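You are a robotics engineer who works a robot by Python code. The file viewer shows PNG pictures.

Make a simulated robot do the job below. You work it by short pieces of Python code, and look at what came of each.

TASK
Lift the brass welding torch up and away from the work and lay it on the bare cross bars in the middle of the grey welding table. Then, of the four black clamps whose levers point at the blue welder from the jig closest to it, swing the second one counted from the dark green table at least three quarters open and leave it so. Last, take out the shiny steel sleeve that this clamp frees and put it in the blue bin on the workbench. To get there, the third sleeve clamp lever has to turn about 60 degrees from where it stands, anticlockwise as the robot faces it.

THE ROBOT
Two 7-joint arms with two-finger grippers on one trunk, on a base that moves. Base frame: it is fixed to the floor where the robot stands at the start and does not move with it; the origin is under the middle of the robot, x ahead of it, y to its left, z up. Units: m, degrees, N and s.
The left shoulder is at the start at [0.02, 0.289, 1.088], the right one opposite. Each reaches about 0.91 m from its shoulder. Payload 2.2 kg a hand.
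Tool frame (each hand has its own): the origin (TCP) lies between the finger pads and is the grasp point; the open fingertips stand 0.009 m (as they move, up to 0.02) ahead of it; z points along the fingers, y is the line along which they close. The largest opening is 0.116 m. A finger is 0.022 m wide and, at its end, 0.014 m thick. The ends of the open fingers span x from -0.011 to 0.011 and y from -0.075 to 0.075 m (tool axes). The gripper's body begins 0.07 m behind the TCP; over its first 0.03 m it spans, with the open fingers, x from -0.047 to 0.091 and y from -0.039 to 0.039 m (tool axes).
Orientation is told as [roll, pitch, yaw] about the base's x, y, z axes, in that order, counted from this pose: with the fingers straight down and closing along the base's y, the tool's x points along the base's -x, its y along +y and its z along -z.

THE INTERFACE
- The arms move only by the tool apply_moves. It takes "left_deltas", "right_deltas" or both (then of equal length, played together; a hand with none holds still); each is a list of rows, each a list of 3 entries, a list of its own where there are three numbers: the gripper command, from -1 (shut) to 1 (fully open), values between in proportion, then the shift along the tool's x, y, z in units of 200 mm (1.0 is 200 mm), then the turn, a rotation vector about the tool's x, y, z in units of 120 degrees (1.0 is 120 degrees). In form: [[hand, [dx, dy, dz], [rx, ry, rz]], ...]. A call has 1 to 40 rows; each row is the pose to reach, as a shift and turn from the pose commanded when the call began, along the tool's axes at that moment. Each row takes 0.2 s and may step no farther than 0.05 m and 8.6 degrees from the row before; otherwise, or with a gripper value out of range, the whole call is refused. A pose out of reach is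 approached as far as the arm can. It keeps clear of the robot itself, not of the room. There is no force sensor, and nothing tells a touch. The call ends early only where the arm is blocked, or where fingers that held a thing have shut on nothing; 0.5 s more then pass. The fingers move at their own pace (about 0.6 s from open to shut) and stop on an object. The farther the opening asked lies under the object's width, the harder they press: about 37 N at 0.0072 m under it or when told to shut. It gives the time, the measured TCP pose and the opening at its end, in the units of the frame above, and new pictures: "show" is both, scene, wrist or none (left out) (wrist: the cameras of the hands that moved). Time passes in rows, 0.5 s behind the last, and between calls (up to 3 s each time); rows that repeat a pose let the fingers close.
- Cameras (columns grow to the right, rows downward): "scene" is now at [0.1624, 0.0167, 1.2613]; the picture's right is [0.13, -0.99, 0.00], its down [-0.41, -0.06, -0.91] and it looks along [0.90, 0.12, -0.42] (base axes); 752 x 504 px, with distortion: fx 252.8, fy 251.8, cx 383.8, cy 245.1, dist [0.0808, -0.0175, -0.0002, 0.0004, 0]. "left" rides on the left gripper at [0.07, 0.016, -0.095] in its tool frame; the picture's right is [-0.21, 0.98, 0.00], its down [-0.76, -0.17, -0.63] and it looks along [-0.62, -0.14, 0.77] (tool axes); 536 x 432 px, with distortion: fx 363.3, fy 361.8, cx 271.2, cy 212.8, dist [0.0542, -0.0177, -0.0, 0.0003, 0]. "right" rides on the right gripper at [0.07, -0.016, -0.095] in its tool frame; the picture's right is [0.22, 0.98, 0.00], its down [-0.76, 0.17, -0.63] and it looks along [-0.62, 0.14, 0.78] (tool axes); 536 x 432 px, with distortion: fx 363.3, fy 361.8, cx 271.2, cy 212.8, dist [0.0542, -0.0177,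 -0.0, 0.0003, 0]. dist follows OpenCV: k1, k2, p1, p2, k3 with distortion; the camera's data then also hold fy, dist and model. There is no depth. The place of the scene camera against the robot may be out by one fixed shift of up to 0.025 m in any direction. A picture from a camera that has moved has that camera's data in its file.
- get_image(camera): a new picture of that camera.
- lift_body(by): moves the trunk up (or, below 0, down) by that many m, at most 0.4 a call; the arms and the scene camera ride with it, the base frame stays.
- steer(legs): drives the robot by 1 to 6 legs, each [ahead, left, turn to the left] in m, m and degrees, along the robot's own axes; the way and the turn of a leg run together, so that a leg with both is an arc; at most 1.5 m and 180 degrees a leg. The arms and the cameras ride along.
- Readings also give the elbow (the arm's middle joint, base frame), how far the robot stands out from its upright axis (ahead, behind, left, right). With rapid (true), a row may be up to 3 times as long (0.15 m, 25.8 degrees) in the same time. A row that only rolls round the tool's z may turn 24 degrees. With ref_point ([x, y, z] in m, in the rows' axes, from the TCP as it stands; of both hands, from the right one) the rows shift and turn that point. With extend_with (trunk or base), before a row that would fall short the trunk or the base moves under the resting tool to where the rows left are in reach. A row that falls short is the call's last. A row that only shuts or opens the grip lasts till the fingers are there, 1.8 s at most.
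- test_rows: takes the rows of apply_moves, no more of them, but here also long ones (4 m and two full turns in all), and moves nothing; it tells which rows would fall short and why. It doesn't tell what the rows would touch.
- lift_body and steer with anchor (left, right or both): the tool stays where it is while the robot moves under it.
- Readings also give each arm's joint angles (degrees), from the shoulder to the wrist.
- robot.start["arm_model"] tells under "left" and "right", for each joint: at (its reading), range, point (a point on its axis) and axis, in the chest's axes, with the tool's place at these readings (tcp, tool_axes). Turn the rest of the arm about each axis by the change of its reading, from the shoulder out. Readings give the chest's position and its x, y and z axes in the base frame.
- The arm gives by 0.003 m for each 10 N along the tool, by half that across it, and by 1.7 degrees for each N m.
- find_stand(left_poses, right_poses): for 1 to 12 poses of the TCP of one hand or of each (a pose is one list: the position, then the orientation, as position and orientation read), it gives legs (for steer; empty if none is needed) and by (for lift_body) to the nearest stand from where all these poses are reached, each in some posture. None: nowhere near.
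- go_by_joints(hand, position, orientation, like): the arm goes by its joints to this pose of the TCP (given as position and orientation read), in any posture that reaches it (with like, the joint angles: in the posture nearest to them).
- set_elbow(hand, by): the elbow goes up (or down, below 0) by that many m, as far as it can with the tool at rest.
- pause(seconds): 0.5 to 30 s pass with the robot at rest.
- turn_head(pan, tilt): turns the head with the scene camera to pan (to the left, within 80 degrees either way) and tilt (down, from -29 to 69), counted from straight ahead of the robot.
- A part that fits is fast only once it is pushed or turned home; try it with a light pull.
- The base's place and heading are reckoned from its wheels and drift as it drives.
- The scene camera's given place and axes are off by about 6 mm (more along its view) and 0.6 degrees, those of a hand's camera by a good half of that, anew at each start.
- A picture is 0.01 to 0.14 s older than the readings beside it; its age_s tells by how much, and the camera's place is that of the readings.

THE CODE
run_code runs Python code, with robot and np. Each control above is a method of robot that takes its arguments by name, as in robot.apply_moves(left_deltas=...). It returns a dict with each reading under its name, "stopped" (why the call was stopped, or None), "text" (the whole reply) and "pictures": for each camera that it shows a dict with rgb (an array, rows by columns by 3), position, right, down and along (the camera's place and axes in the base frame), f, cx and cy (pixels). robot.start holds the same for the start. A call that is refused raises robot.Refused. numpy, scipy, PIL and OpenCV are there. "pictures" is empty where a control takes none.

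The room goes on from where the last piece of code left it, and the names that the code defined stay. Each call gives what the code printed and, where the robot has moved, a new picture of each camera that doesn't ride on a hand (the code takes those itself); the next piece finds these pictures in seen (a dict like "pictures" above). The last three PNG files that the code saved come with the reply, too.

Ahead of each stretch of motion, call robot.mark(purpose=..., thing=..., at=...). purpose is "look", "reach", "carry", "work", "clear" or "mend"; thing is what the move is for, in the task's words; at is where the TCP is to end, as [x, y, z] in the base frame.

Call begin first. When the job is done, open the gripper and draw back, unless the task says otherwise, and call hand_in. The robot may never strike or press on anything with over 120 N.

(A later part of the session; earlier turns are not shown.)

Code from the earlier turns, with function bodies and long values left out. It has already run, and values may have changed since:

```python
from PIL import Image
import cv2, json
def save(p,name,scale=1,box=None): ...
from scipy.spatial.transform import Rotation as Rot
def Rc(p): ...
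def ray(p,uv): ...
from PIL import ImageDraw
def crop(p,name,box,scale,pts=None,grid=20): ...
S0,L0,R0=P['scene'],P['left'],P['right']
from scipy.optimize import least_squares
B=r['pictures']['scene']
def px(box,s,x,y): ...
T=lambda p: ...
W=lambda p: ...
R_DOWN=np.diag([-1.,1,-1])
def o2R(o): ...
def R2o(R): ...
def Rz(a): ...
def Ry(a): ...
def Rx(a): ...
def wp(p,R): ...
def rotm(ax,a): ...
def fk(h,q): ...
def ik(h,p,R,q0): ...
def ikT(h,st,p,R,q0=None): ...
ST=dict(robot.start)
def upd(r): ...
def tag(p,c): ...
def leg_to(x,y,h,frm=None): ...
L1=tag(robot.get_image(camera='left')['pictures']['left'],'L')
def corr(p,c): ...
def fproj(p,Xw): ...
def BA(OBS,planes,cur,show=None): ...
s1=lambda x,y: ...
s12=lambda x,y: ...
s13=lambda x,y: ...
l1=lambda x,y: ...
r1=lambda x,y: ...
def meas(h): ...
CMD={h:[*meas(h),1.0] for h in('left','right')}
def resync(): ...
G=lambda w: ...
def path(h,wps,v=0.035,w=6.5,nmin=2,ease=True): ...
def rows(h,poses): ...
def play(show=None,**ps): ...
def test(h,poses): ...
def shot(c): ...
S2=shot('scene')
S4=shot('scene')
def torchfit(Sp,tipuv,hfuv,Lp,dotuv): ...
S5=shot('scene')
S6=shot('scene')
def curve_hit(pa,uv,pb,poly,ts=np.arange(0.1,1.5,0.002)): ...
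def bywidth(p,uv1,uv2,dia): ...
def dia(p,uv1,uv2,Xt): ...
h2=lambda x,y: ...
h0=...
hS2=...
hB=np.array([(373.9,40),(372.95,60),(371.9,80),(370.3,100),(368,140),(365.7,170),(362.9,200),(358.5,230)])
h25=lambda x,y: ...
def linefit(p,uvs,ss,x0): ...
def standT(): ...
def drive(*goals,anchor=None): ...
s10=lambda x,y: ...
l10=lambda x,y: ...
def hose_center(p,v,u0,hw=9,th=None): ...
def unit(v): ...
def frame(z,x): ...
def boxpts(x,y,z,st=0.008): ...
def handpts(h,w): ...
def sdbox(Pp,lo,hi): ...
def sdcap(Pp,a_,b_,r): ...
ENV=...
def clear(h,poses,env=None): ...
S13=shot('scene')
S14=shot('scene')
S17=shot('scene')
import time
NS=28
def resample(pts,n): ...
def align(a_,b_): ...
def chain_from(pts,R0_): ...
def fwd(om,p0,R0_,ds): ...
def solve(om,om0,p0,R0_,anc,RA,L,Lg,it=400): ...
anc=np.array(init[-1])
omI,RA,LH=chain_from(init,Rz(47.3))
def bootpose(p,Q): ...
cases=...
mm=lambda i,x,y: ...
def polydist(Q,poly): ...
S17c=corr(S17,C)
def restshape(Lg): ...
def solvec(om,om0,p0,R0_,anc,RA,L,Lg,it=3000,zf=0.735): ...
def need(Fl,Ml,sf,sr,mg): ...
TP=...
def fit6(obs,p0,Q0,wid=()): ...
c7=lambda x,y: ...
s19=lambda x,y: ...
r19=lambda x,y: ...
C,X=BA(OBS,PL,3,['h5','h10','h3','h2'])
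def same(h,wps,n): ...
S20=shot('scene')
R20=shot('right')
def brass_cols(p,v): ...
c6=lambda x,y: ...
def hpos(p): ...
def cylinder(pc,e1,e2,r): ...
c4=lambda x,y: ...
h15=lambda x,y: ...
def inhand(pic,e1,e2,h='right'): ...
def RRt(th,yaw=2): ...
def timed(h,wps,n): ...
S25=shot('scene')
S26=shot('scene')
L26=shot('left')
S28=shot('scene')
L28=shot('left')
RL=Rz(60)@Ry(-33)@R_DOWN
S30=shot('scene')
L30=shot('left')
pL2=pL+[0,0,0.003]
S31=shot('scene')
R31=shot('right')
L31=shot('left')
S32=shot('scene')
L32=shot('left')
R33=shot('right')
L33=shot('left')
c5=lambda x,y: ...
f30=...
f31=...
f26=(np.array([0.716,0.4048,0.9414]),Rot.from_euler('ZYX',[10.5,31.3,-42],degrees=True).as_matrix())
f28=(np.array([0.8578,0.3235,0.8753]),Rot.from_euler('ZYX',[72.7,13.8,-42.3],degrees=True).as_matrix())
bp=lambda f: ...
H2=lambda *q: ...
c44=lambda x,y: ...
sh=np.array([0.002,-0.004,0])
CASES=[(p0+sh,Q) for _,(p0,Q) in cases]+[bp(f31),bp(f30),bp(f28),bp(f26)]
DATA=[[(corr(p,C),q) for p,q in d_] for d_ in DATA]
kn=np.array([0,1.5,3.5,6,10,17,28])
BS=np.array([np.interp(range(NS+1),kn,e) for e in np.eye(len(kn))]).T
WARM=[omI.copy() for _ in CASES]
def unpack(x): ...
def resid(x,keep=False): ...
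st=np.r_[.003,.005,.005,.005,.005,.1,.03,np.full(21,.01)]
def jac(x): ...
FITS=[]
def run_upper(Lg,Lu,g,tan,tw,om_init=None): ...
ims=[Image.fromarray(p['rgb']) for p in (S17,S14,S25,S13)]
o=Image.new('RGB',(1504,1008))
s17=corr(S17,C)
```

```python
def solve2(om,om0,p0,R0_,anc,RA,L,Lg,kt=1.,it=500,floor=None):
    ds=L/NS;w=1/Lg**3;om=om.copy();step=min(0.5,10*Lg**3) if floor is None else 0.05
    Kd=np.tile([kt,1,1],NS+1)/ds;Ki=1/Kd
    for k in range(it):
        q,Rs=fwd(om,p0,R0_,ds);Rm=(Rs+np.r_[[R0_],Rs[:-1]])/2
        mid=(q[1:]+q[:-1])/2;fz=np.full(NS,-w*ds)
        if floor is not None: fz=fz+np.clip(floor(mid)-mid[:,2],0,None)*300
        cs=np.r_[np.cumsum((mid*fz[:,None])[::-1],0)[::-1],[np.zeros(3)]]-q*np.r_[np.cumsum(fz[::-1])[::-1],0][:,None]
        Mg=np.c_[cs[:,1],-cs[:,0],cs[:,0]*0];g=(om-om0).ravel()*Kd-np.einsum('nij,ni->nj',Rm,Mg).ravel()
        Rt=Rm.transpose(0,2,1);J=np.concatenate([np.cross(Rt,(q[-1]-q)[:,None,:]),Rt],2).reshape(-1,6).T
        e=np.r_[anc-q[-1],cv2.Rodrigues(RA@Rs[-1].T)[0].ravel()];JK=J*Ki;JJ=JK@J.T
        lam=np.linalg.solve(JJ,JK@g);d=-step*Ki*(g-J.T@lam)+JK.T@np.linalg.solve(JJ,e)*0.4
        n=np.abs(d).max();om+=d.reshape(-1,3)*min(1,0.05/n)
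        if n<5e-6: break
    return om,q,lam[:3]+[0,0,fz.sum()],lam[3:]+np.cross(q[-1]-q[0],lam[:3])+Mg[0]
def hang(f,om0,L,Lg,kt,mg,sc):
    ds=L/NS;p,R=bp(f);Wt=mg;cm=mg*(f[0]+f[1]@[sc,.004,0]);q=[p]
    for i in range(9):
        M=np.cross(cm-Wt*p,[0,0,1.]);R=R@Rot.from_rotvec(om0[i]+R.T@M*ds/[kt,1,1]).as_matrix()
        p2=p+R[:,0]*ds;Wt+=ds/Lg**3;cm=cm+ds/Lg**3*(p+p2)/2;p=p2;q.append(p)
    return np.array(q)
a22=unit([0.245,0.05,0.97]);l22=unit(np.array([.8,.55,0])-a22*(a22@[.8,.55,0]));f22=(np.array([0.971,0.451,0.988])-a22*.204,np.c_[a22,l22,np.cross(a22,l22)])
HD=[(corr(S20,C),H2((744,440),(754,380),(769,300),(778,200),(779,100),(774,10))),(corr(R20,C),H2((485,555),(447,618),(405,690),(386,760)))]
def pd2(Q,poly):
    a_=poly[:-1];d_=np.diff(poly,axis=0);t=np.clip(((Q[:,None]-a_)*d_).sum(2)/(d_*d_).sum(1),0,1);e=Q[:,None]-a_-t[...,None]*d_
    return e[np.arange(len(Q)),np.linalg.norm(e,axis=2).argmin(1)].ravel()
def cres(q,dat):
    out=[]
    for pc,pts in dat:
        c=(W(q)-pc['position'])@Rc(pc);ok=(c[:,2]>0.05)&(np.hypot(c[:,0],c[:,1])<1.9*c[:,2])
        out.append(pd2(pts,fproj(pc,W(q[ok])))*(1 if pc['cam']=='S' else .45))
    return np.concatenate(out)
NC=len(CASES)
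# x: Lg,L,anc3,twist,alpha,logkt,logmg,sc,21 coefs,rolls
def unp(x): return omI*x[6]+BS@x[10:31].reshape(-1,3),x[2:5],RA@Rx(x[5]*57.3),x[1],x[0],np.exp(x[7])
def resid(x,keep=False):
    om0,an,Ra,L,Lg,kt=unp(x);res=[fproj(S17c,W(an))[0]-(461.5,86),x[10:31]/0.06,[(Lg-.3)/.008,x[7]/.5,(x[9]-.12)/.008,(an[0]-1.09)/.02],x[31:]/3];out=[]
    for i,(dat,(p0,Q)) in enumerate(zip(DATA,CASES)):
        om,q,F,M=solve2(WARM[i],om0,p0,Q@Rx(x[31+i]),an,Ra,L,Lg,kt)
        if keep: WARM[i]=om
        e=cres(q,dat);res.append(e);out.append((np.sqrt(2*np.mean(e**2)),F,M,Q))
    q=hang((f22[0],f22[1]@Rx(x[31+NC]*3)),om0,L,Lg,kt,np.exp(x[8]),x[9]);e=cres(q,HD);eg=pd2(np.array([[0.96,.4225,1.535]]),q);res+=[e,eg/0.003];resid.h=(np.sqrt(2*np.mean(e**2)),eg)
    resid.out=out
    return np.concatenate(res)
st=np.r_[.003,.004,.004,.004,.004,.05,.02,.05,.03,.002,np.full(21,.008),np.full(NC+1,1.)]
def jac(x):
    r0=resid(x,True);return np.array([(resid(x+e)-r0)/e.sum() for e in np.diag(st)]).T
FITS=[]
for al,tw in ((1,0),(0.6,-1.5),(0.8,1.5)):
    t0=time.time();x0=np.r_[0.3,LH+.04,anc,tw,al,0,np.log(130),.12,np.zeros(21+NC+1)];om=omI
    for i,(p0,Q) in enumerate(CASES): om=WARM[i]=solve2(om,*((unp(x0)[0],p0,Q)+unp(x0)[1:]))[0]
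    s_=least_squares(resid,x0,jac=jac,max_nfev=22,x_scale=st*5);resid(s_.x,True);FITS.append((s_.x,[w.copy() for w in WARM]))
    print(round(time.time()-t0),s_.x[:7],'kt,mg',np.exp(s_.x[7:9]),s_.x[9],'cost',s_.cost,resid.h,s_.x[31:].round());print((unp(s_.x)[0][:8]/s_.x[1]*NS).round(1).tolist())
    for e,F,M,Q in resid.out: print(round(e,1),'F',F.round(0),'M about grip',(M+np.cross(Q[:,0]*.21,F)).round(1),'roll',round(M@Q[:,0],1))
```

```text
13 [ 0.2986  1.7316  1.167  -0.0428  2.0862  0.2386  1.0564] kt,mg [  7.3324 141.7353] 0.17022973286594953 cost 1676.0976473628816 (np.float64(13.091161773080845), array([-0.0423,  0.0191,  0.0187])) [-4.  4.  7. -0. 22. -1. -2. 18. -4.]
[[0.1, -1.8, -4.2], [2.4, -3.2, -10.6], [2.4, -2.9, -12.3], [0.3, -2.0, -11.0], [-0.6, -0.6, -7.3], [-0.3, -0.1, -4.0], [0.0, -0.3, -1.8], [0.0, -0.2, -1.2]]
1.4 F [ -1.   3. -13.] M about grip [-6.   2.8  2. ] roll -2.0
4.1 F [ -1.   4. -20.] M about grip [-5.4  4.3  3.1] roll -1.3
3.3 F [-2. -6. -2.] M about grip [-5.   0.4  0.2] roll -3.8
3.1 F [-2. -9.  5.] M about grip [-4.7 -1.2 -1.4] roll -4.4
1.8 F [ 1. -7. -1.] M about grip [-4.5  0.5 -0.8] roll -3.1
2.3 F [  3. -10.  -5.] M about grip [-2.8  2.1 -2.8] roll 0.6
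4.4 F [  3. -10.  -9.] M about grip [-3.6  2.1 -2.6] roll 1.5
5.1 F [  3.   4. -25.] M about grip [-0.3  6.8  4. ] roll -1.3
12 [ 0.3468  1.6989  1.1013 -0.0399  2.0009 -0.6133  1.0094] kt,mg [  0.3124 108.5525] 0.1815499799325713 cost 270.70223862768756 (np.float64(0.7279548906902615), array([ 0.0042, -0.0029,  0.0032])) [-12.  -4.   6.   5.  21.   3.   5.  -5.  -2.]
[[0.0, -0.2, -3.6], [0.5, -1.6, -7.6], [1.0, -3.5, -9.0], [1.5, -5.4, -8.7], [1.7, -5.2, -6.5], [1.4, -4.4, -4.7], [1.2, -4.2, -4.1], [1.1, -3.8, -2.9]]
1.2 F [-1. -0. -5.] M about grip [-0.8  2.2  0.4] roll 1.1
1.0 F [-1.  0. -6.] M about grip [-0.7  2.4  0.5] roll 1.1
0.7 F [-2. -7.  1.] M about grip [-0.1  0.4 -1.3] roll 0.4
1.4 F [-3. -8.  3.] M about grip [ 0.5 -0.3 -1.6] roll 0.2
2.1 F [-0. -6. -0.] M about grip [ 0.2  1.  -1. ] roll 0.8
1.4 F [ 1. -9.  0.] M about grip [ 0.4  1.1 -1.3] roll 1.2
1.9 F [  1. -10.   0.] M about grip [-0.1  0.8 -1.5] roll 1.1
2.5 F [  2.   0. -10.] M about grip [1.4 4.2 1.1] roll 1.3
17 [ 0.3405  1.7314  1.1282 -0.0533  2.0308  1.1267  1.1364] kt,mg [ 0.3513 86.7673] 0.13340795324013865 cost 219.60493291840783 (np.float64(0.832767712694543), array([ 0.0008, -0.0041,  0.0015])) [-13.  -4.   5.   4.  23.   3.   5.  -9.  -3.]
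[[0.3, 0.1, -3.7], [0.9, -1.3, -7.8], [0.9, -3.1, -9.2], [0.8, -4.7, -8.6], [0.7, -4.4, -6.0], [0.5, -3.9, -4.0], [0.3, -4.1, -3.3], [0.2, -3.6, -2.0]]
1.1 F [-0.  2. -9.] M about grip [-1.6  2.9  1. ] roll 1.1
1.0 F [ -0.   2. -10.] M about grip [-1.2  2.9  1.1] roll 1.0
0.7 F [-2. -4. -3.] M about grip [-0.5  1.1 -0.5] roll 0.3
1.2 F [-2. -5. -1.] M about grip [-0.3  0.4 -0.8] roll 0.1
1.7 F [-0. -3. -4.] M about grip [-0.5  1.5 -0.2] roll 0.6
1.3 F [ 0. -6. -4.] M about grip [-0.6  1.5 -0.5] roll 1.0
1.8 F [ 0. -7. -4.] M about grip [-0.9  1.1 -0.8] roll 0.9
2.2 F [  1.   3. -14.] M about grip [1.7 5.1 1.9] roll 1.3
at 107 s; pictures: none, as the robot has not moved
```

```python
TP['dot']=[0.179,0,0.0186];TP['dot2']=[0.014,0,0.0186]
f31=fit6([(S31,'hf',c5(651,555)),(S31,'nb',c5(790,826)),(S31,'tip',(423.5,423.5)),(S31,'c1',c5(393,230)),(S31,'be',c5(318,143)),(L31,'be',h2(660,555)),(L31,'c1',h2(514,538)),(L31,'c0',h2(465,534))]+[(S31,'dot',c5(446,272)),(S31,'dot2',c5(637,509)),(L31,'dot',h2(426,553)),(R31,'dot',h15(325,380))]*3,np.array([.79,.36,.75]),Rz(40)@Rx(-20));print(Rot.from_matrix(f31[1]).as_euler('ZYX',degrees=True))
CASES[4]=bp(f31)
resid0=resid
def residP(x,keep=False):
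    r_=resid0(x,keep);om0,an,Ra,L,Lg,kt=unp(x);q,Rs=fwd(om0,*CASES[0],L/NS)
    return np.r_[r_,(q[-1]-an)/0.015,cv2.Rodrigues(Ra@Rs[-1].T)[0].ravel()/0.04]
def jacP(x):
    r0=residP(x,True);return np.array([(residP(x+e)-r0)/e.sum() for e in np.diag(st)]).T
FP=[]
for k in (1,2):
    x0,w_=FITS[k];WARM[:]=[w.copy() for w in w_]
    s_=least_squares(residP,x0,jac=jacP,max_nfev=30,x_scale=st*5);residP(s_.x,True);FP.append((s_.x,[w.copy() for w in WARM]))
    print(s_.x[:7],'kt,mg',np.exp(s_.x[7:9]),s_.x[9],'cost',s_.cost,resid.h,s_.x[31:].round());print((unp(s_.x)[0][:8]/s_.x[1]*NS).round(1).tolist())
    for e,F,M,Q in resid.out: print(round(e,1),'F',F.round(1),'M about grip',(M+np.cross(Q[:,0]*.21,F)).round(1),'roll',round(M@Q[:,0],1))
print(fwd(unp(s_.x)[0],*CASES[0],s_.x[1]/NS)[0][::2].round(2).tolist())
```

```text
hf [0.7828 0.3586 0.7318] axis [0.7699 0.6374 0.0328] lat [-0.638   0.7672  0.066 ] tip [0.5954 0.3023 0.7309] res [ 0.1  0.3 -1.6 -3.6 -1.6 -5.2  1.2  0.5  0.8 -1.8  1.2  2.6  1.5  1.8
 -0.1  0.5  1.3  0.6  0.  -0.3 -1.8 -0.   1.1 -0.5  1.3  0.6  0.  -0.3
 -1.8 -0.   1.1 -0.5  1.3  0.6  0.  -0.3 -1.8 -0.   1.1 -0.5 -0.1 -0.
 -0.4]
[39.6223 -1.8781  3.7847]
[ 0.3737  1.6851  1.0781 -0.0322  1.9804  3.9086  1.213 ] kt,mg [ 0.2294 75.3514] 0.13616282400987495 cost 287.4586151377635 (np.float64(1.4907785757953325), array([ 0.0004, -0.0036,  0.0003])) [ -4.  -1.  11.   9.   5.   6.   7. -17.  -2.]
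[[0.8, 0.1, -3.4], [1.4, -1.1, -7.4], [0.8, -2.8, -9.0], [-0.3, -3.9, -8.3], [-0.9, -3.9, -5.2], [-1.2, -4.6, -2.8], [-1.5, -6.0, -1.9], [-1.6, -4.8, -0.7]]
1.0 F [-1.7 -1.5 -7.2] M about grip [-1.3  1.7  0.4] roll 0.4
1.2 F [-1.7 -1.1 -8.4] M about grip [-1.3  2.   0.4] roll 0.5
1.2 F [-2.7 -7.  -1.4] M about grip [-0.6  0.  -1.2] roll -0.3
2.1 F [-2.9 -8.   0.3] M about grip [-0.1 -0.6 -1.4] roll -0.4
0.9 F [-0.9 -6.7 -1.6] M about grip [-0.3  0.1 -1.1] roll -0.2
1.5 F [ 0.3 -8.3 -3. ] M about grip [-0.1  0.5 -1. ] roll 0.4
2.4 F [ 0.2 -9.4 -3. ] M about grip [-0.5  0.3 -1.2] roll 0.4
3.2 F [  0.9  -1.  -11.7] M about grip [1.1 3.9 1. ] roll 1.0
[ 0.3619  1.7444  1.1274 -0.0542  2.0306  2.0274  1.1928] kt,mg [ 0.3067 75.4183] 0.1269400702152207 cost 245.82453228419584 (np.float64(0.7599780793641057), array([-0.0019, -0.0037,  0.0002])) [ -6.  -3.   7.   6.   1.  10.   9. -13.  -4.]
[[0.6, 0.3, -3.4], [1.3, -0.6, -7.1], [0.9, -2.4, -8.7], [0.0, -3.9, -8.8], [-0.8, -3.7, -6.0], [-1.6, -3.7, -3.0], [-2.4, -4.4, -1.4], [-1.6, -3.3, -0.6]]
1.1 F [ -1.8  -1.3 -11.3] M about grip [-2.2  2.7  0.5] roll 0.5
1.2 F [ -1.8  -0.9 -12.7] M about grip [-2.1  3.   0.5] roll 0.6
1.4 F [-2.7 -6.3 -5.7] M about grip [-1.2  1.1 -1. ] roll -0.1
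2.2 F [-3.  -7.3 -3.8] M about grip [-0.9  0.5 -1.2] roll -0.4
0.8 F [-1.3 -6.1 -5.6] M about grip [-1.   1.2 -0.9] roll -0.1
1.6 F [-0.2 -7.8 -6.6] M about grip [-1.1  0.9 -0.9] roll 0.3
2.1 F [-0.3 -8.7 -6.9] M about grip [-1.5  0.6 -1.1] roll 0.4
2.2 F [  0.4  -0.8 -15.5] M about grip [1.  4.9 1. ] roll 1.1
[[1.16, 0.35, 0.74], [1.27, 0.4, 0.74], [1.36, 0.32, 0.75], [1.37, 0.21, 0.8], [1.34, 0.13, 0.89], [1.31, 0.07, 1.0], [1.29, 0.02, 1.11], [1.28, -0.04, 1.21], [1.25, -0.1, 1.32], [1.2, -0.13, 1.43], [1.15, -0.13, 1.54], [1.12, -0.1, 1.66], [1.11, -0.07, 1.78], [1.12, -0.04, 1.9], [1.13, -0.04, 2.03]]
at 107 s; pictures: none, as the robot has not moved
```

```python
def need2(Fl,Ml,sf,sr,mg,sc=0.127):
    Nf=(mg*(sr-sc)+Fl[2]*(0.338-sr)-Ml[1])/(sr-sf);Nr=mg-Fl[2]-Nf
    ff=(Ml[2]+Fl[1]*(0.338-sr))/(sr-sf);fr=-Fl[1]-ff
    return min(max(np.hypot(ff,Fl[0]*k)/Nf,np.hypot(fr,Fl[0]*(1-k))/Nr) for k in np.linspace(0,1,21))
MG=50
flo=lambda m:np.where((m[:,1]<0.12),0.74,0.65)
RES={}
for mi,(x,w_) in enumerate(FP+FITS[2:]):
    om0,an,Ra,L,Lg,kt=unp(x)
    for i,sf,sr in ((0,-.1,.29),(3,-.12,.22),(4,-.05,.23),(5,.01,.22)):
        p0,Q=CASES[i];om,q,F,M=solve2(w_[i],om0,p0,Q,an,Ra,L,Lg,kt);yw=np.degrees(np.arctan2(Q[1,0],Q[0,0]));print('ref',i,round(need2(Rz(-yw)@F,Rz(-yw)@M,sf,sr,MG),2),end='; ')
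    print()
    for seq in ((47,60,75,90,110,130),(20,-10,-35,-50,-65,-80,-95,-115)):
        oms={uu:w_[3] for uu in (0.7,0.85,1.0,1.15,1.3)};rl={uu:0. for uu in oms}
        for yaw in seq:
            line=''
            for uu in oms:
                roll=rl[uu];sp=0.206/max(abs(np.sin(np.radians(yaw))),.7);sm=0.015+sp/2
                for it in range(6):
                    Q=Rz(yaw)@Rx(roll);p0=np.array([uu,0.428,0.74])+Q@[.338-sm,0,0]
                    om,q,F,M=solve2(oms[uu],om0,p0,Q,an,Ra,L,Lg,kt,it=150);oms[uu]=om;Fl=Rz(-yaw)@F;Ml=Rz(-yaw)@M
                    tq=Ml[0]-Fl[1]*.019-MG*.004*np.cos(np.radians(roll))
                    if abs(tq)<.04: break
                    roll+=np.clip(tq*45,-30,30)
                rl[uu]=roll;RES[mi,yaw,uu]=(q,roll,om)
                line+=' | u%.2f r%4.0f F%5.1f%5.1f Mz%4.1f mu%.2f'%(uu,roll,Fl[0],Fl[1],Ml[2]+Fl[1]*.21,need2(Fl,Ml,.015,.015+sp,MG))
            if abs(yaw)>40: print('%4d'%yaw,line)
```

```text
ref 0 0.06; ref 3 0.22; ref 4 0.19; ref 5 0.22; 
  47  | u0.70 r   0 F -3.7 -6.3 Mz-1.2 mu0.32 | u0.85 r  -5 F -4.6 -4.3 Mz-0.9 mu0.21 | u1.00 r -14 F -5.7 -2.9 Mz-0.7 mu0.16 | u1.15 r -27 F -7.3 -1.8 Mz-0.6 mu0.17 | u1.30 r -49 F -9.5 -1.2 Mz-0.3 mu0.19
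  60  | u0.70 r -13 F -6.9 -7.1 Mz-1.9 mu0.52 | u0.85 r -17 F -7.2 -4.5 Mz-1.3 mu0.31 | u1.00 r -27 F -7.7 -2.6 Mz-0.8 mu0.21 | u1.15 r -42 F -8.7 -1.2 Mz-0.4 mu0.18 | u1.30 r -69 F-10.4 -0.5 Mz 0.3 mu0.21
  75  | u0.70 r -28 F-11.1 -7.5 Mz-2.3 mu0.86 | u0.85 r -32 F-10.0 -4.0 Mz-1.4 mu0.37 | u1.00 r -41 F -9.5 -1.8 Mz-0.6 mu0.22 | u1.15 r -58 F -9.3 -0.3 Mz 0.1 mu0.18 | u1.30 r-112 F-10.7 -0.1 Mz 1.4 mu0.33
  90  | u0.70 r -43 F-15.4 -6.8 Mz-2.3 mu1.40 | u0.85 r -47 F-12.0 -2.9 Mz-1.0 mu0.34 | u1.00 r -54 F-10.1 -0.6 Mz-0.1 mu0.20 | u1.15 r -77 F -8.4  0.4 Mz 0.8 mu0.21 | u1.30 r-138 F-11.8  1.3 Mz 2.2 mu0.51
 110  | u0.70 r -61 F-19.4 -4.1 Mz-1.2 mu1.68 | u0.85 r -65 F-12.7 -0.8 Mz-0.0 mu0.26 | u1.00 r -76 F -8.5  0.5 Mz 0.8 mu0.20 | u1.15 r-151 F -9.0  0.8 Mz 1.8 mu0.39 | u1.30 r-160 F -9.3  3.3 Mz 2.4 mu0.49
 130  | u0.70 r -79 F-16.9 -0.4 Mz 0.7 mu0.37 | u0.85 r -92 F -9.4  0.5 Mz 1.1 mu0.24 | u1.00 r-138 F -5.9  0.6 Mz 1.4 mu0.22 | u1.15 r-171 F -6.9  2.4 Mz 1.8 mu0.31 | u1.30 r-180 F -5.3  4.0 Mz 1.8 mu0.32
 -50  | u0.70 r  40 F  2.7  3.5 Mz 3.6 mu0.46 | u0.85 r  40 F  1.9  2.8 Mz 3.0 mu0.39 | u1.00 r  40 F  1.4  1.9 Mz 2.4 mu0.31 | u1.15 r  35 F  1.0  0.7 Mz 1.8 mu0.24 | u1.30 r  26 F  0.3 -1.0 Mz 1.1 mu0.18
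 -65  | u0.70 r  32 F  2.0  4.7 Mz 4.0 mu0.97 | u0.85 r  40 F  1.4  4.0 Mz 3.5 mu0.77 | u1.00 r  40 F  1.2  3.1 Mz 3.0 mu0.62 | u1.15 r  39 F  1.1  1.9 Mz 2.3 mu0.48 | u1.30 r  33 F  0.9  0.3 Mz 1.7 mu0.35
 -80  | u0.70 r  18 F  1.4  5.0 Mz 3.8 mu2.25 | u0.85 r  33 F  1.0  4.9 Mz 3.8 mu1.45 | u1.00 r  40 F  0.9  4.2 Mz 3.4 mu1.07 | u1.15 r  42 F  1.0  3.1 Mz 2.9 mu0.81 | u1.30 r  39 F  1.1  1.6 Mz 2.3 mu0.61
 -95  | u0.70 r  -5 F  1.3  4.0 Mz 3.0 mu8.90 | u0.85 r  21 F  0.7  5.0 Mz 3.7 mu2.41 | u1.00 r  35 F  0.5  5.0 Mz 3.7 mu1.50 | u1.15 r  42 F  0.7  4.2 Mz 3.4 mu1.08 | u1.30 r  42 F  1.0  2.9 Mz 2.9 mu0.83
-115  | u0.70 r -79 F  2.9  0.0 Mz 0.2 mu0.61 | u0.85 r  -5 F  0.9  3.8 Mz 2.7 mu1.46 | u1.00 r  20 F  0.2  5.2 Mz 3.6 mu1.21 | u1.15 r  35 F  0.1  5.2 Mz 3.8 mu0.97 | u1.30 r  42 F  0.6  4.5 Mz 3.7 mu0.79
ref 0 0.06; ref 3 0.2; ref 4 0.16; ref 5 0.17; 
  47  | u0.70 r   0 F -4.1 -5.4 Mz-1.1 mu0.22 | u0.85 r  -4 F -4.7 -3.6 Mz-0.8 mu0.15 | u1.00 r -12 F -5.6 -2.4 Mz-0.6 mu0.13 | u1.15 r -30 F -6.3 -1.6 Mz-0.4 mu0.12 | u1.30 r -84 F -7.3 -2.3 Mz 0.3 mu0.14
  60  | u0.70 r -11 F -7.0 -6.1 Mz-1.7 mu0.36 | u0.85 r -16 F -7.0 -3.7 Mz-1.1 mu0.23 | u1.00 r -28 F -7.1 -2.1 Mz-0.7 mu0.16 | u1.15 r -51 F -7.2 -1.4 Mz-0.1 mu0.13 | u1.30 r-124 F-12.4 -3.4 Mz 1.3 mu0.33
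  75  | u0.70 r -27 F-10.7 -6.3 Mz-2.1 mu0.52 | u0.85 r -33 F -9.3 -3.3 Mz-1.2 mu0.27 | u1.00 r -47 F -8.3 -1.5 Mz-0.4 mu0.16 | u1.15 r-127 F-11.1 -3.5 Mz 1.2 mu0.34 | u1.30 r-134 F-14.0 -1.4 Mz 2.0 mu0.49
  90  | u0.70 r -45 F-14.4 -5.7 Mz-2.0 mu0.67 | u0.85 r -52 F-10.8 -2.4 Mz-0.7 mu0.24 | u1.00 r-116 F -9.9 -2.9 Mz 0.9 mu0.27 | u1.15 r-138 F-12.3 -1.8 Mz 1.8 mu0.45 | u1.30 r-146 F-13.7  0.9 Mz 2.6 mu0.62
 110  | u0.70 r -63 F-15.6 -2.6 Mz-0.4 mu0.32 | u0.85 r-107 F-12.5 -2.4 Mz 0.9 mu0.30 | u1.00 r-138 F-12.2 -1.4 Mz 1.9 mu0.43 | u1.15 r-155 F-11.5  0.8 Mz 2.4 mu0.51 | u1.30 r-160 F-10.6  3.2 Mz 2.7 mu0.57
 130  | u0.70 r-123 F-15.7 -1.9 Mz 2.3 mu0.46 | u0.85 r-136 F-13.0 -0.3 Mz 2.1 mu0.43 | u1.00 r-158 F-10.4  1.0 Mz 2.3 mu0.41 | u1.15 r-169 F -8.0  2.6 Mz 2.2 mu0.36 | u1.30 r-175 F -6.1  4.1 Mz 2.1 mu0.34
 -50  | u0.70 r  28 F  1.8  2.1 Mz 3.1 mu0.51 | u0.85 r  34 F  1.2  1.6 Mz 2.7 mu0.42 | u1.00 r  37 F  0.9  0.9 Mz 2.3 mu0.35 | u1.15 r  32 F  0.7  0.1 Mz 1.8 mu0.29 | u1.30 r  24 F  0.3 -1.1 Mz 1.3 mu0.23
 -65  | u0.70 r  22 F  1.4  2.9 Mz 3.4 mu1.26 | u0.85 r  31 F  0.9  2.4 Mz 3.1 mu0.98 | u1.00 r  37 F  0.8  1.9 Mz 2.7 mu0.76 | u1.15 r  35 F  0.8  1.0 Mz 2.3 mu0.62 | u1.30 r  30 F  0.8 -0.1 Mz 1.8 mu0.48
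 -80  | u0.70 r   7 F  1.1  3.0 Mz 3.2 mu6.78 | u0.85 r  24 F  0.7  3.0 Mz 3.3 mu2.47 | u1.00 r  32 F  0.6  2.5 Mz 3.1 mu1.65 | u1.15 r  37 F  0.8  1.9 Mz 2.8 mu1.15 | u1.30 r  35 F  1.0  0.9 Mz 2.4 mu0.89
 -95  | u0.70 r -17 F  1.2  1.8 Mz 2.3 mu0.17 | u0.85 r  11 F  0.6  2.9 Mz 3.1 mu9.94 | u1.00 r  26 F  0.5  3.0 Mz 3.3 mu2.73 | u1.15 r  34 F  0.7  2.6 Mz 3.1 mu1.74 | u1.30 r  38 F  1.1  1.8 Mz 2.9 mu1.21
-115  | u0.70 r-195 F  3.8  3.7 Mz 0.3 mu0.09 | u0.85 r -19 F  1.1  1.2 Mz 2.0 mu6.71 | u1.00 r  10 F  0.5  2.8 Mz 3.1 mu1.89 | u1.15 r  26 F  0.5  3.1 Mz 3.4 mu1.34 | u1.30 r  33 F  1.0  2.8 Mz 3.4 mu1.08
ref 0 0.1; ref 3 0.14; ref 4 0.09; ref 5 0.13; 
  47  | u0.70 r   8 F -2.3 -5.2 Mz-0.7 mu0.21 | u0.85 r   8 F -3.2 -3.2 Mz-0.5 mu0.13 | u1.00 r   2 F -4.5 -1.8 Mz-0.5 mu0.12 | u1.15 r -11 F -6.3 -0.8 Mz-0.6 mu0.15 | u1.30 r -26 F -9.4  0.2 Mz-0.6 mu0.21
  60  | u0.70 r  -4 F -5.9 -6.9 Mz-1.7 mu0.50 | u0.85 r  -3 F -6.2 -4.0 Mz-1.2 mu0.29 | u1.00 r  -9 F -7.0 -1.9 Mz-0.8 mu0.21 | u1.15 r -23 F -8.4 -0.2 Mz-0.6 mu0.19 | u1.30 r -41 F-10.8  1.2 Mz-0.2 mu0.22
  75  | u0.70 r -18 F-11.1 -8.2 Mz-2.6 mu1.10 | u0.85 r -16 F -9.9 -4.0 Mz-1.6 mu0.46 | u1.00 r -24 F -9.3 -1.2 Mz-0.9 mu0.26 | u1.15 r -34 F -9.7  0.9 Mz-0.3 mu0.20 | u1.30 r -52 F-10.9  2.6 Mz 0.4 mu0.24
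  90  | u0.70 r -30 F-16.9 -8.1 Mz-3.0 mu3.50 | u0.85 r -29 F-13.0 -3.1 Mz-1.5 mu0.55 | u1.00 r -34 F-10.8 -0.0 Mz-0.6 mu0.25 | u1.15 r -43 F -9.8  2.2 Mz 0.2 mu0.21 | u1.30 r -62 F -9.2  3.6 Mz 1.0 mu0.27
 110  | u0.70 r -47 F-22.6 -5.2 Mz-2.2 mu0.19 | u0.85 r -46 F-14.7 -0.6 Mz-0.7 mu0.37 | u1.00 r -45 F-10.5  2.0 Mz 0.1 mu0.22 | u1.15 r -50 F -7.8  3.6 Mz 0.7 mu0.22 | u1.30 r -62 F -6.0  4.5 Mz 1.2 mu0.26
 130  | u0.70 r -64 F-21.8 -0.3 Mz-0.4 mu0.03 | u0.85 r -55 F-12.6  2.2 Mz 0.3 mu0.28 | u1.00 r -52 F -7.5  3.4 Mz 0.8 mu0.20 | u1.15 r -50 F -4.6  4.2 Mz 1.0 mu0.19 | u1.30 r -54 F -2.6  4.6 Mz 1.1 mu0.20
 -50  | u0.70 r  24 F  1.3  5.4 Mz 3.4 mu0.47 | u0.85 r  31 F  1.2  5.2 Mz 2.9 mu0.37 | u1.00 r  30 F  1.6  4.4 Mz 2.3 mu0.31 | u1.15 r  28 F  1.4  2.8 Mz 1.7 mu0.24 | u1.30 r  24 F  0.5  0.5 Mz 1.0 mu0.14
 -65  | u0.70 r  14 F  0.3  5.9 Mz 3.2 mu1.05 | u0.85 r  25 F  0.6  6.0 Mz 2.9 mu0.71 | u1.00 r  26 F  1.2  5.3 Mz 2.5 mu0.52 | u1.15 r  28 F  1.4  3.8 Mz 2.0 mu0.39 | u1.30 r  24 F  1.0  1.7 Mz 1.4 mu0.29
 -80  | u0.70 r   2 F -0.5  5.6 Mz 2.9 mu2.85 | u0.85 r  15 F -0.1  6.3 Mz 2.8 mu1.26 | u1.00 r  20 F  0.8  6.0 Mz 2.6 mu0.85 | u1.15 r  24 F  1.2  4.7 Mz 2.2 mu0.65 | u1.30 r  26 F  1.2  2.8 Mz 1.8 mu0.49
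 -95  | u0.70 r-155 F  3.3  1.6 Mz-0.1 mu0.25 | u0.85 r   6 F -0.9  6.3 Mz 2.7 mu1.55 | u1.00 r  15 F  0.2  6.5 Mz 2.6 mu0.97 | u1.15 r  20 F  0.9  5.5 Mz 2.4 mu0.80 | u1.30 r  24 F  1.3  3.8 Mz 2.1 mu0.66
-115  | u0.70 r-188 F  0.5  5.8 Mz 1.4 mu0.32 | u0.85 r -10 F -1.9  4.8 Mz 2.1 mu0.84 | u1.00 r   2 F -0.6  6.9 Mz 2.4 mu0.54 | u1.15 r  13 F  0.3  6.3 Mz 2.5 mu0.55 | u1.30 r  19 F  1.1  5.0 Mz 2.5 mu0.56
at 107 s; pictures: none, as the robot has not moved
```

```python
R34=shot('right');crop(R34,'r.png',(60,0,536,330),3)
off,al=inhand(R34,[(556,0),(330,228)],[(803,217),(420,356)]);print(al)
p,R=meas('right');pc=corr(R34,C)
def ontooly(uv,y):
    o,d=ray(pc,h15(*uv));o=R.T@(T(o)-p);d=R.T@T(d);return o+d*(y-o[1])/d[1]
for q in [(313,197),(250,302),(252,388),(310,272)]: print(ontooly(q,-.0232))
for q in [(583,372),(543,430)]: print(ontooly(q,.0232))
print(bywidth(pc,h15(600,285),h15(490,68),.037),p)
L34=shot('left');crop(L34,'l.png',(110,200,340,350),5)
```

```text
offset [ 0.     -0.0067  0.0128] tilt in hand (rear away +) 28.9 axis [0.7794 0.6256 0.0332]
[-0.8092 -0.3352  0.4826]
[ 0.0434 -0.0232 -0.0351]
[ 0.0551 -0.0232 -0.0691]
[ 0.0464 -0.0232 -0.067 ]
[ 0.0244 -0.0232 -0.0228]
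[ 0.0168  0.0232 -0.0266]
[-0.0003  0.0232 -0.0253]
[0.8535 0.4114 0.7362] [0.8835 0.4404 0.7495]
at 107 s; pictures: r.png, l.png
```

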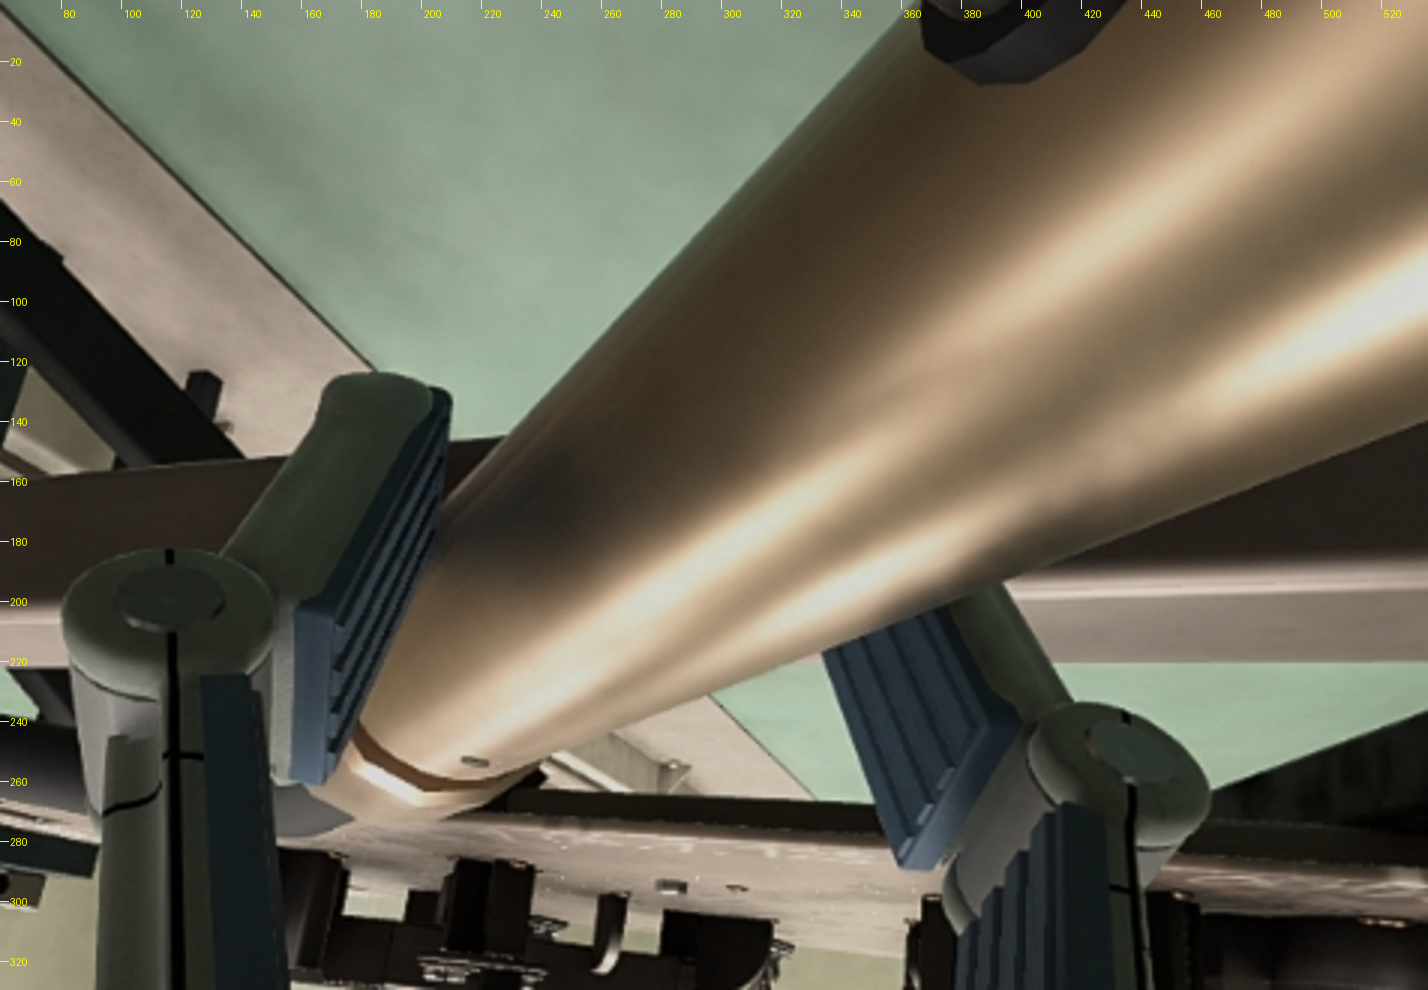

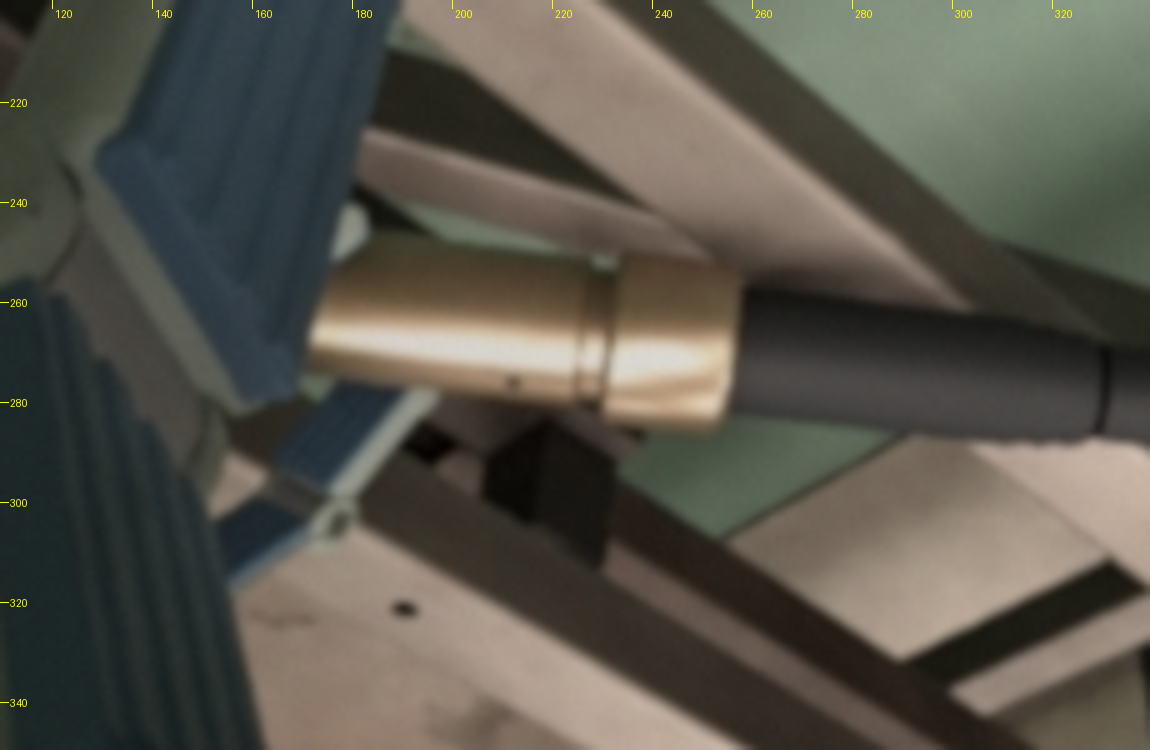

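```python
axT=unit([0.772,0.634,0.03]);bt=f31[0]+axT*0.272;RB=Rz(39.5)@R_DOWN;print(bt)
p,R=meas('right');RHp=np.r_[handpts('right',0.046),boxpts((-.07,-.04),(-.022,.022),(-.13,-.08))]@R.T+p
from scipy.spatial import cKDTree
tree=cKDTree(RHp)
pre=path('left',[(bt+[0,0,0.075],RB,G(0.055))],w=7.5)
clear('left',pre+[(np.r_[bt[:2],0.744],RB,G(.055))],dict(ENV,rhand=lambda Q:tree.query(Q)[0]))
t_=test('left',pre+[(np.r_[bt[:2],0.744],RB,G(.055))])
if 'every row' in t_['text']:
    robot.mark(purpose="mend", thing="brass welding torch", at=W(np.r_[bt[:2],0.744]).tolist())
    play(left=pre)
L35=shot('left');crop(L35,'l.png',(0,0,536,432),2,fproj(corr(L35,C),W(np.array([f31[0]+axT*k for k in(.204,.239,.272,.338)]))))
```

```text
[0.9929 0.5312 0.74  ]
{'rbar': (0.1401, 12), 'lbar': (0.002, 12), 'farlever': (0.3032, 12), 'lev1': (0.2389, 12), 'lev': (0.3716, 12), 'lplate': (0.156, 6), 'rhand': (0.0216, 12)}
every row is in reach
left at [0.9928 0.5317 0.8139] err mm [-0.2  0.5 -1.1] rot err [-0.  -0.3 -0.1] open 0.0549 [106.5, -3.1, 23.0, 48.6, -24.4, -60.8, 58.2]
stopped: None t 110.2 chest [0.3992, 0.2642, 1.0858]
at 110 s; pictures: scene, l.png
```

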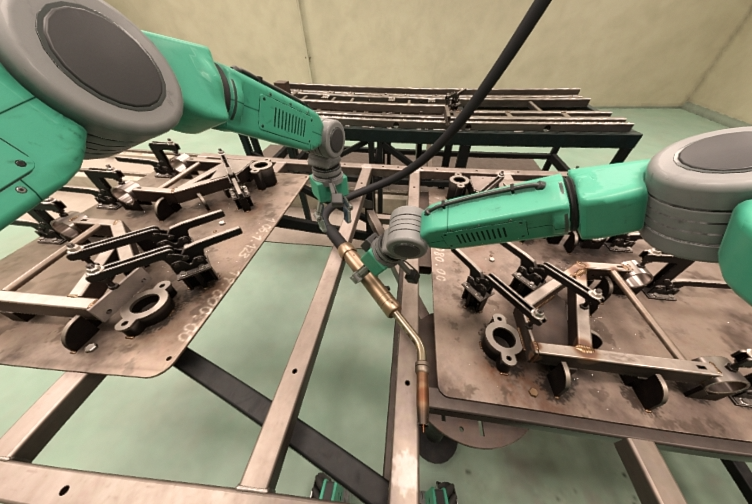

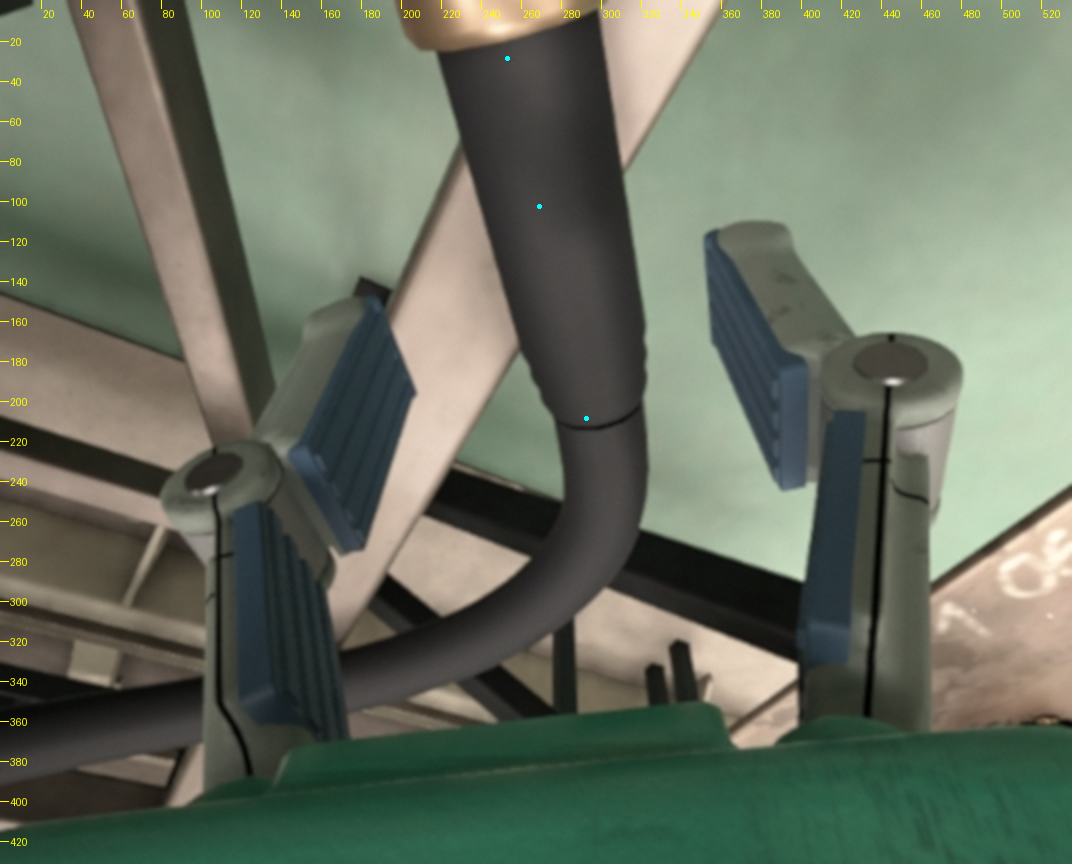

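```python
latT=np.array([-.634,.772,0]);b2=np.r_[(bt+latT*.0035)[:2],0.743]
play(left=path('left',[(b2,RB,G(0.05))],v=0.022)+[(b2,RB,-1)])
L36=shot('left');save(L36,'l.png',1.5)
RG2=Rz(39.3)@Rx(15)@Ry(-28)@R_DOWN;g2=np.array([0.8535,0.4114,0.7362])+axT*0.034;g2[2]=0.735;print(g2,(g2-f31[0])@axT)
p,R=meas('left');tree=cKDTree(handpts('left',0.035)@R.T+p)
pr=[(pL2,RL,G(0.06))];CMD['right'][2]=G(0.06);pr+=path('right',[(g2,RG2,G(0.056))],w=5)
clear('right',pr,dict(ENV,lhand=lambda Q:tree.query(Q)[0]));t_=test('right',pr)
if 0.02<ST['left_opening']<0.04 and 'every row' in t_['text'] and not ST['stopped']:
    robot.mark(purpose="mend", thing="brass welding torch", at=W(g2).tolist())
    play(right=pr)
R36=shot('right');save(R36,'r.png',1.5);S36=shot('scene');crop(S36,'s.png',(265,150,545,450),4)
```

```text
left at [0.9922 0.5372 0.7416] err mm [ 1.5  3.3 -1.4] rot err [ 0.1 -0.2  0.1] open 0.0268 [97.8, -4.3, 21.0, 42.7, -24.4, -57.7, 57.3]
stopped: None t 112.6 chest [0.3993, 0.2643, 1.0858]
[0.8798 0.433  0.735 ] 0.12211417639041558
{'rbar': (0.0236, 7), 'lbar': (0.0311, 7), 'farlever': (0.2695, 7), 'lev1': (0.1203, 0), 'lev': (0.2484, 0), 'lplate': (0.2642, 4), 'lhand': (0.0399, 0)}
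every row is in reach
right at [0.8775 0.434  0.7364] err mm [-2.3  1.1  1.4] rot err [-0.2 -0.2  0.2] open 0.0556 [86.3, 9.7, 67.5, 82.6, -101.7, -36.1, 48.1]
stopped: None t 115.8 chest [0.3993, 0.2637, 1.0858]
at 116 s; pictures: scene, l.png, r.png, s.png
```

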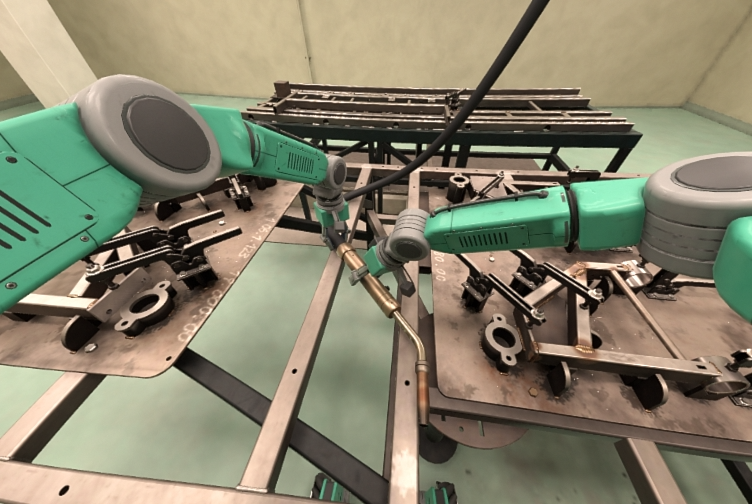

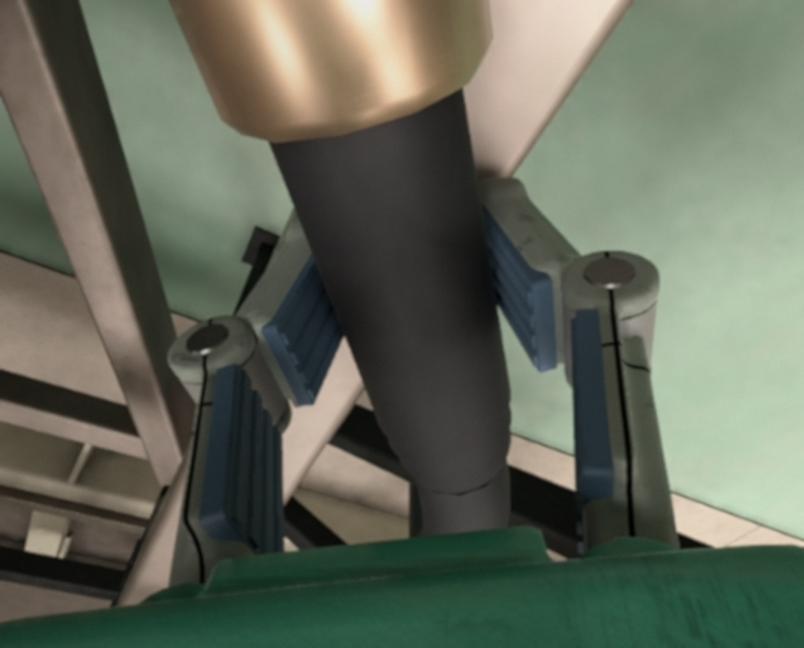

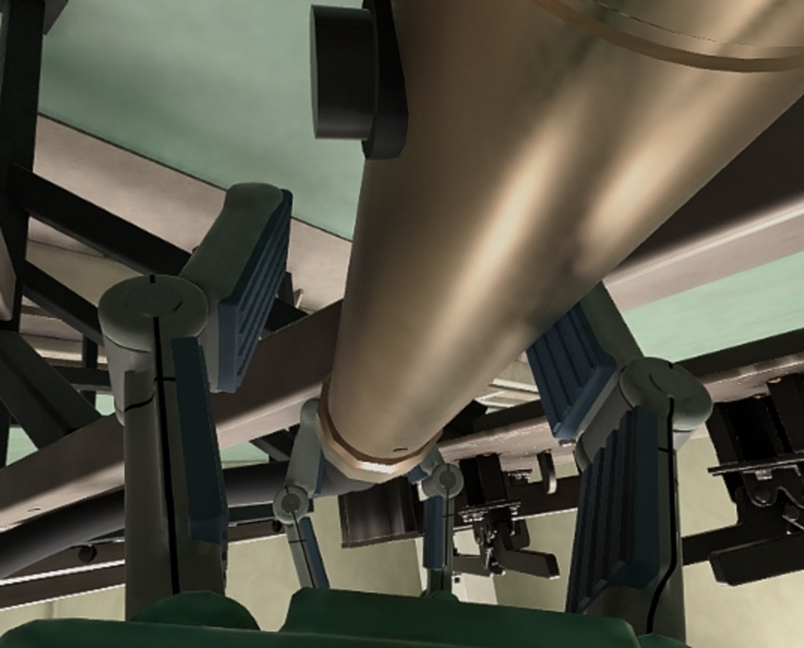

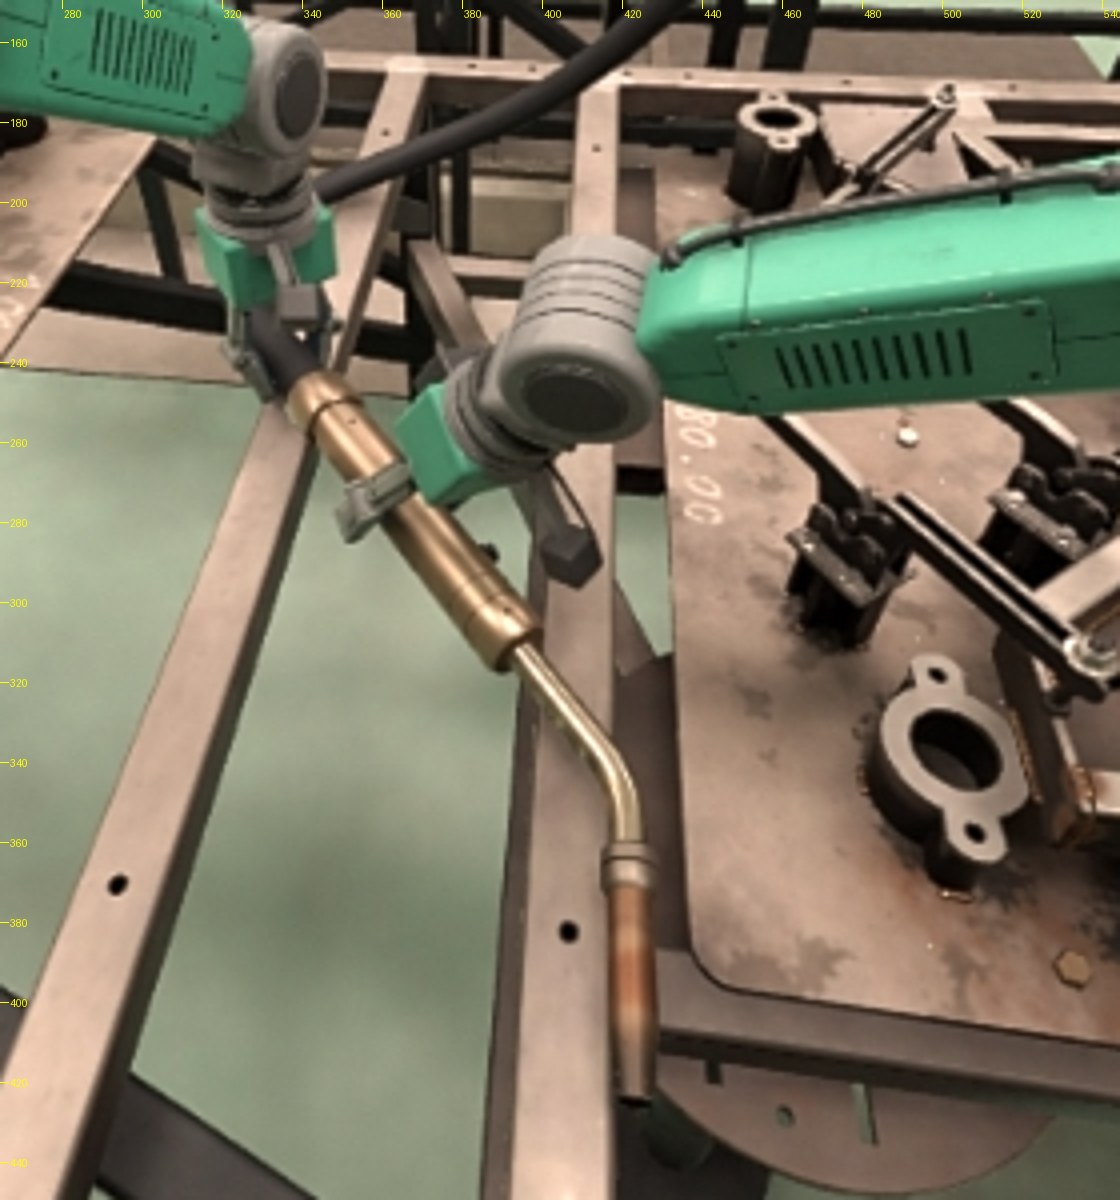

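```python
off,al=inhand(R36,[(361,175),(333,370)],[(803,98),(455,418)])
p,R=meas('right');g3=g2+R@[0,off[1],off[2]+0.001]
play(right=[(g3,RG2,G(0.05)),(g3,RG2,G(0.046))])
La=shot('left');Ra_=shot('right')
play(left=[(b2,RB,G(0.034)),(b2,RB,G(0.041))])
Lb=shot('left');Rb_=shot('right');Sb=shot('scene')
def pair(name,*ps):
    o=Image.new('RGB',(536*2,432*((len(ps)+1)//2)))
    for i,p in enumerate(ps): o.paste(Image.fromarray(p['rgb']),(536*(i%2),432*(i//2)))
    o.resize((int(o.width*1.3),int(o.height*1.3))).save(name)
pair('p.png',La,Lb,Ra_,Rb_);crop(Sb,'s.png',(265,150,545,450),4)
```

```text
offset [ 0.      0.0029 -0.0024] tilt in hand (rear away +) 26.5 axis [0.7569 0.6527 0.0327]
right at [0.8753 0.4345 0.7383] err mm [-2.3  0.   1.4] rot err [-0.2 -0.2  0.2] open 0.0445 [86.5, 9.7, 67.5, 83.1, -101.9, -36.3, 48.7]
stopped: None t 116.7 chest [0.3991, 0.2643, 1.0863]
left at [0.991  0.537  0.7411] err mm [ 0.3  3.1 -1.9] rot err [ 0.2  0.1 -0.3] open 0.0396 [97.7, -4.3, 21.1, 42.4, -24.4, -58.1, 56.7]
stopped: None t 118.3 chest [0.399, 0.2644, 1.0863]
at 118 s; pictures: scene, p.png, s.png
```

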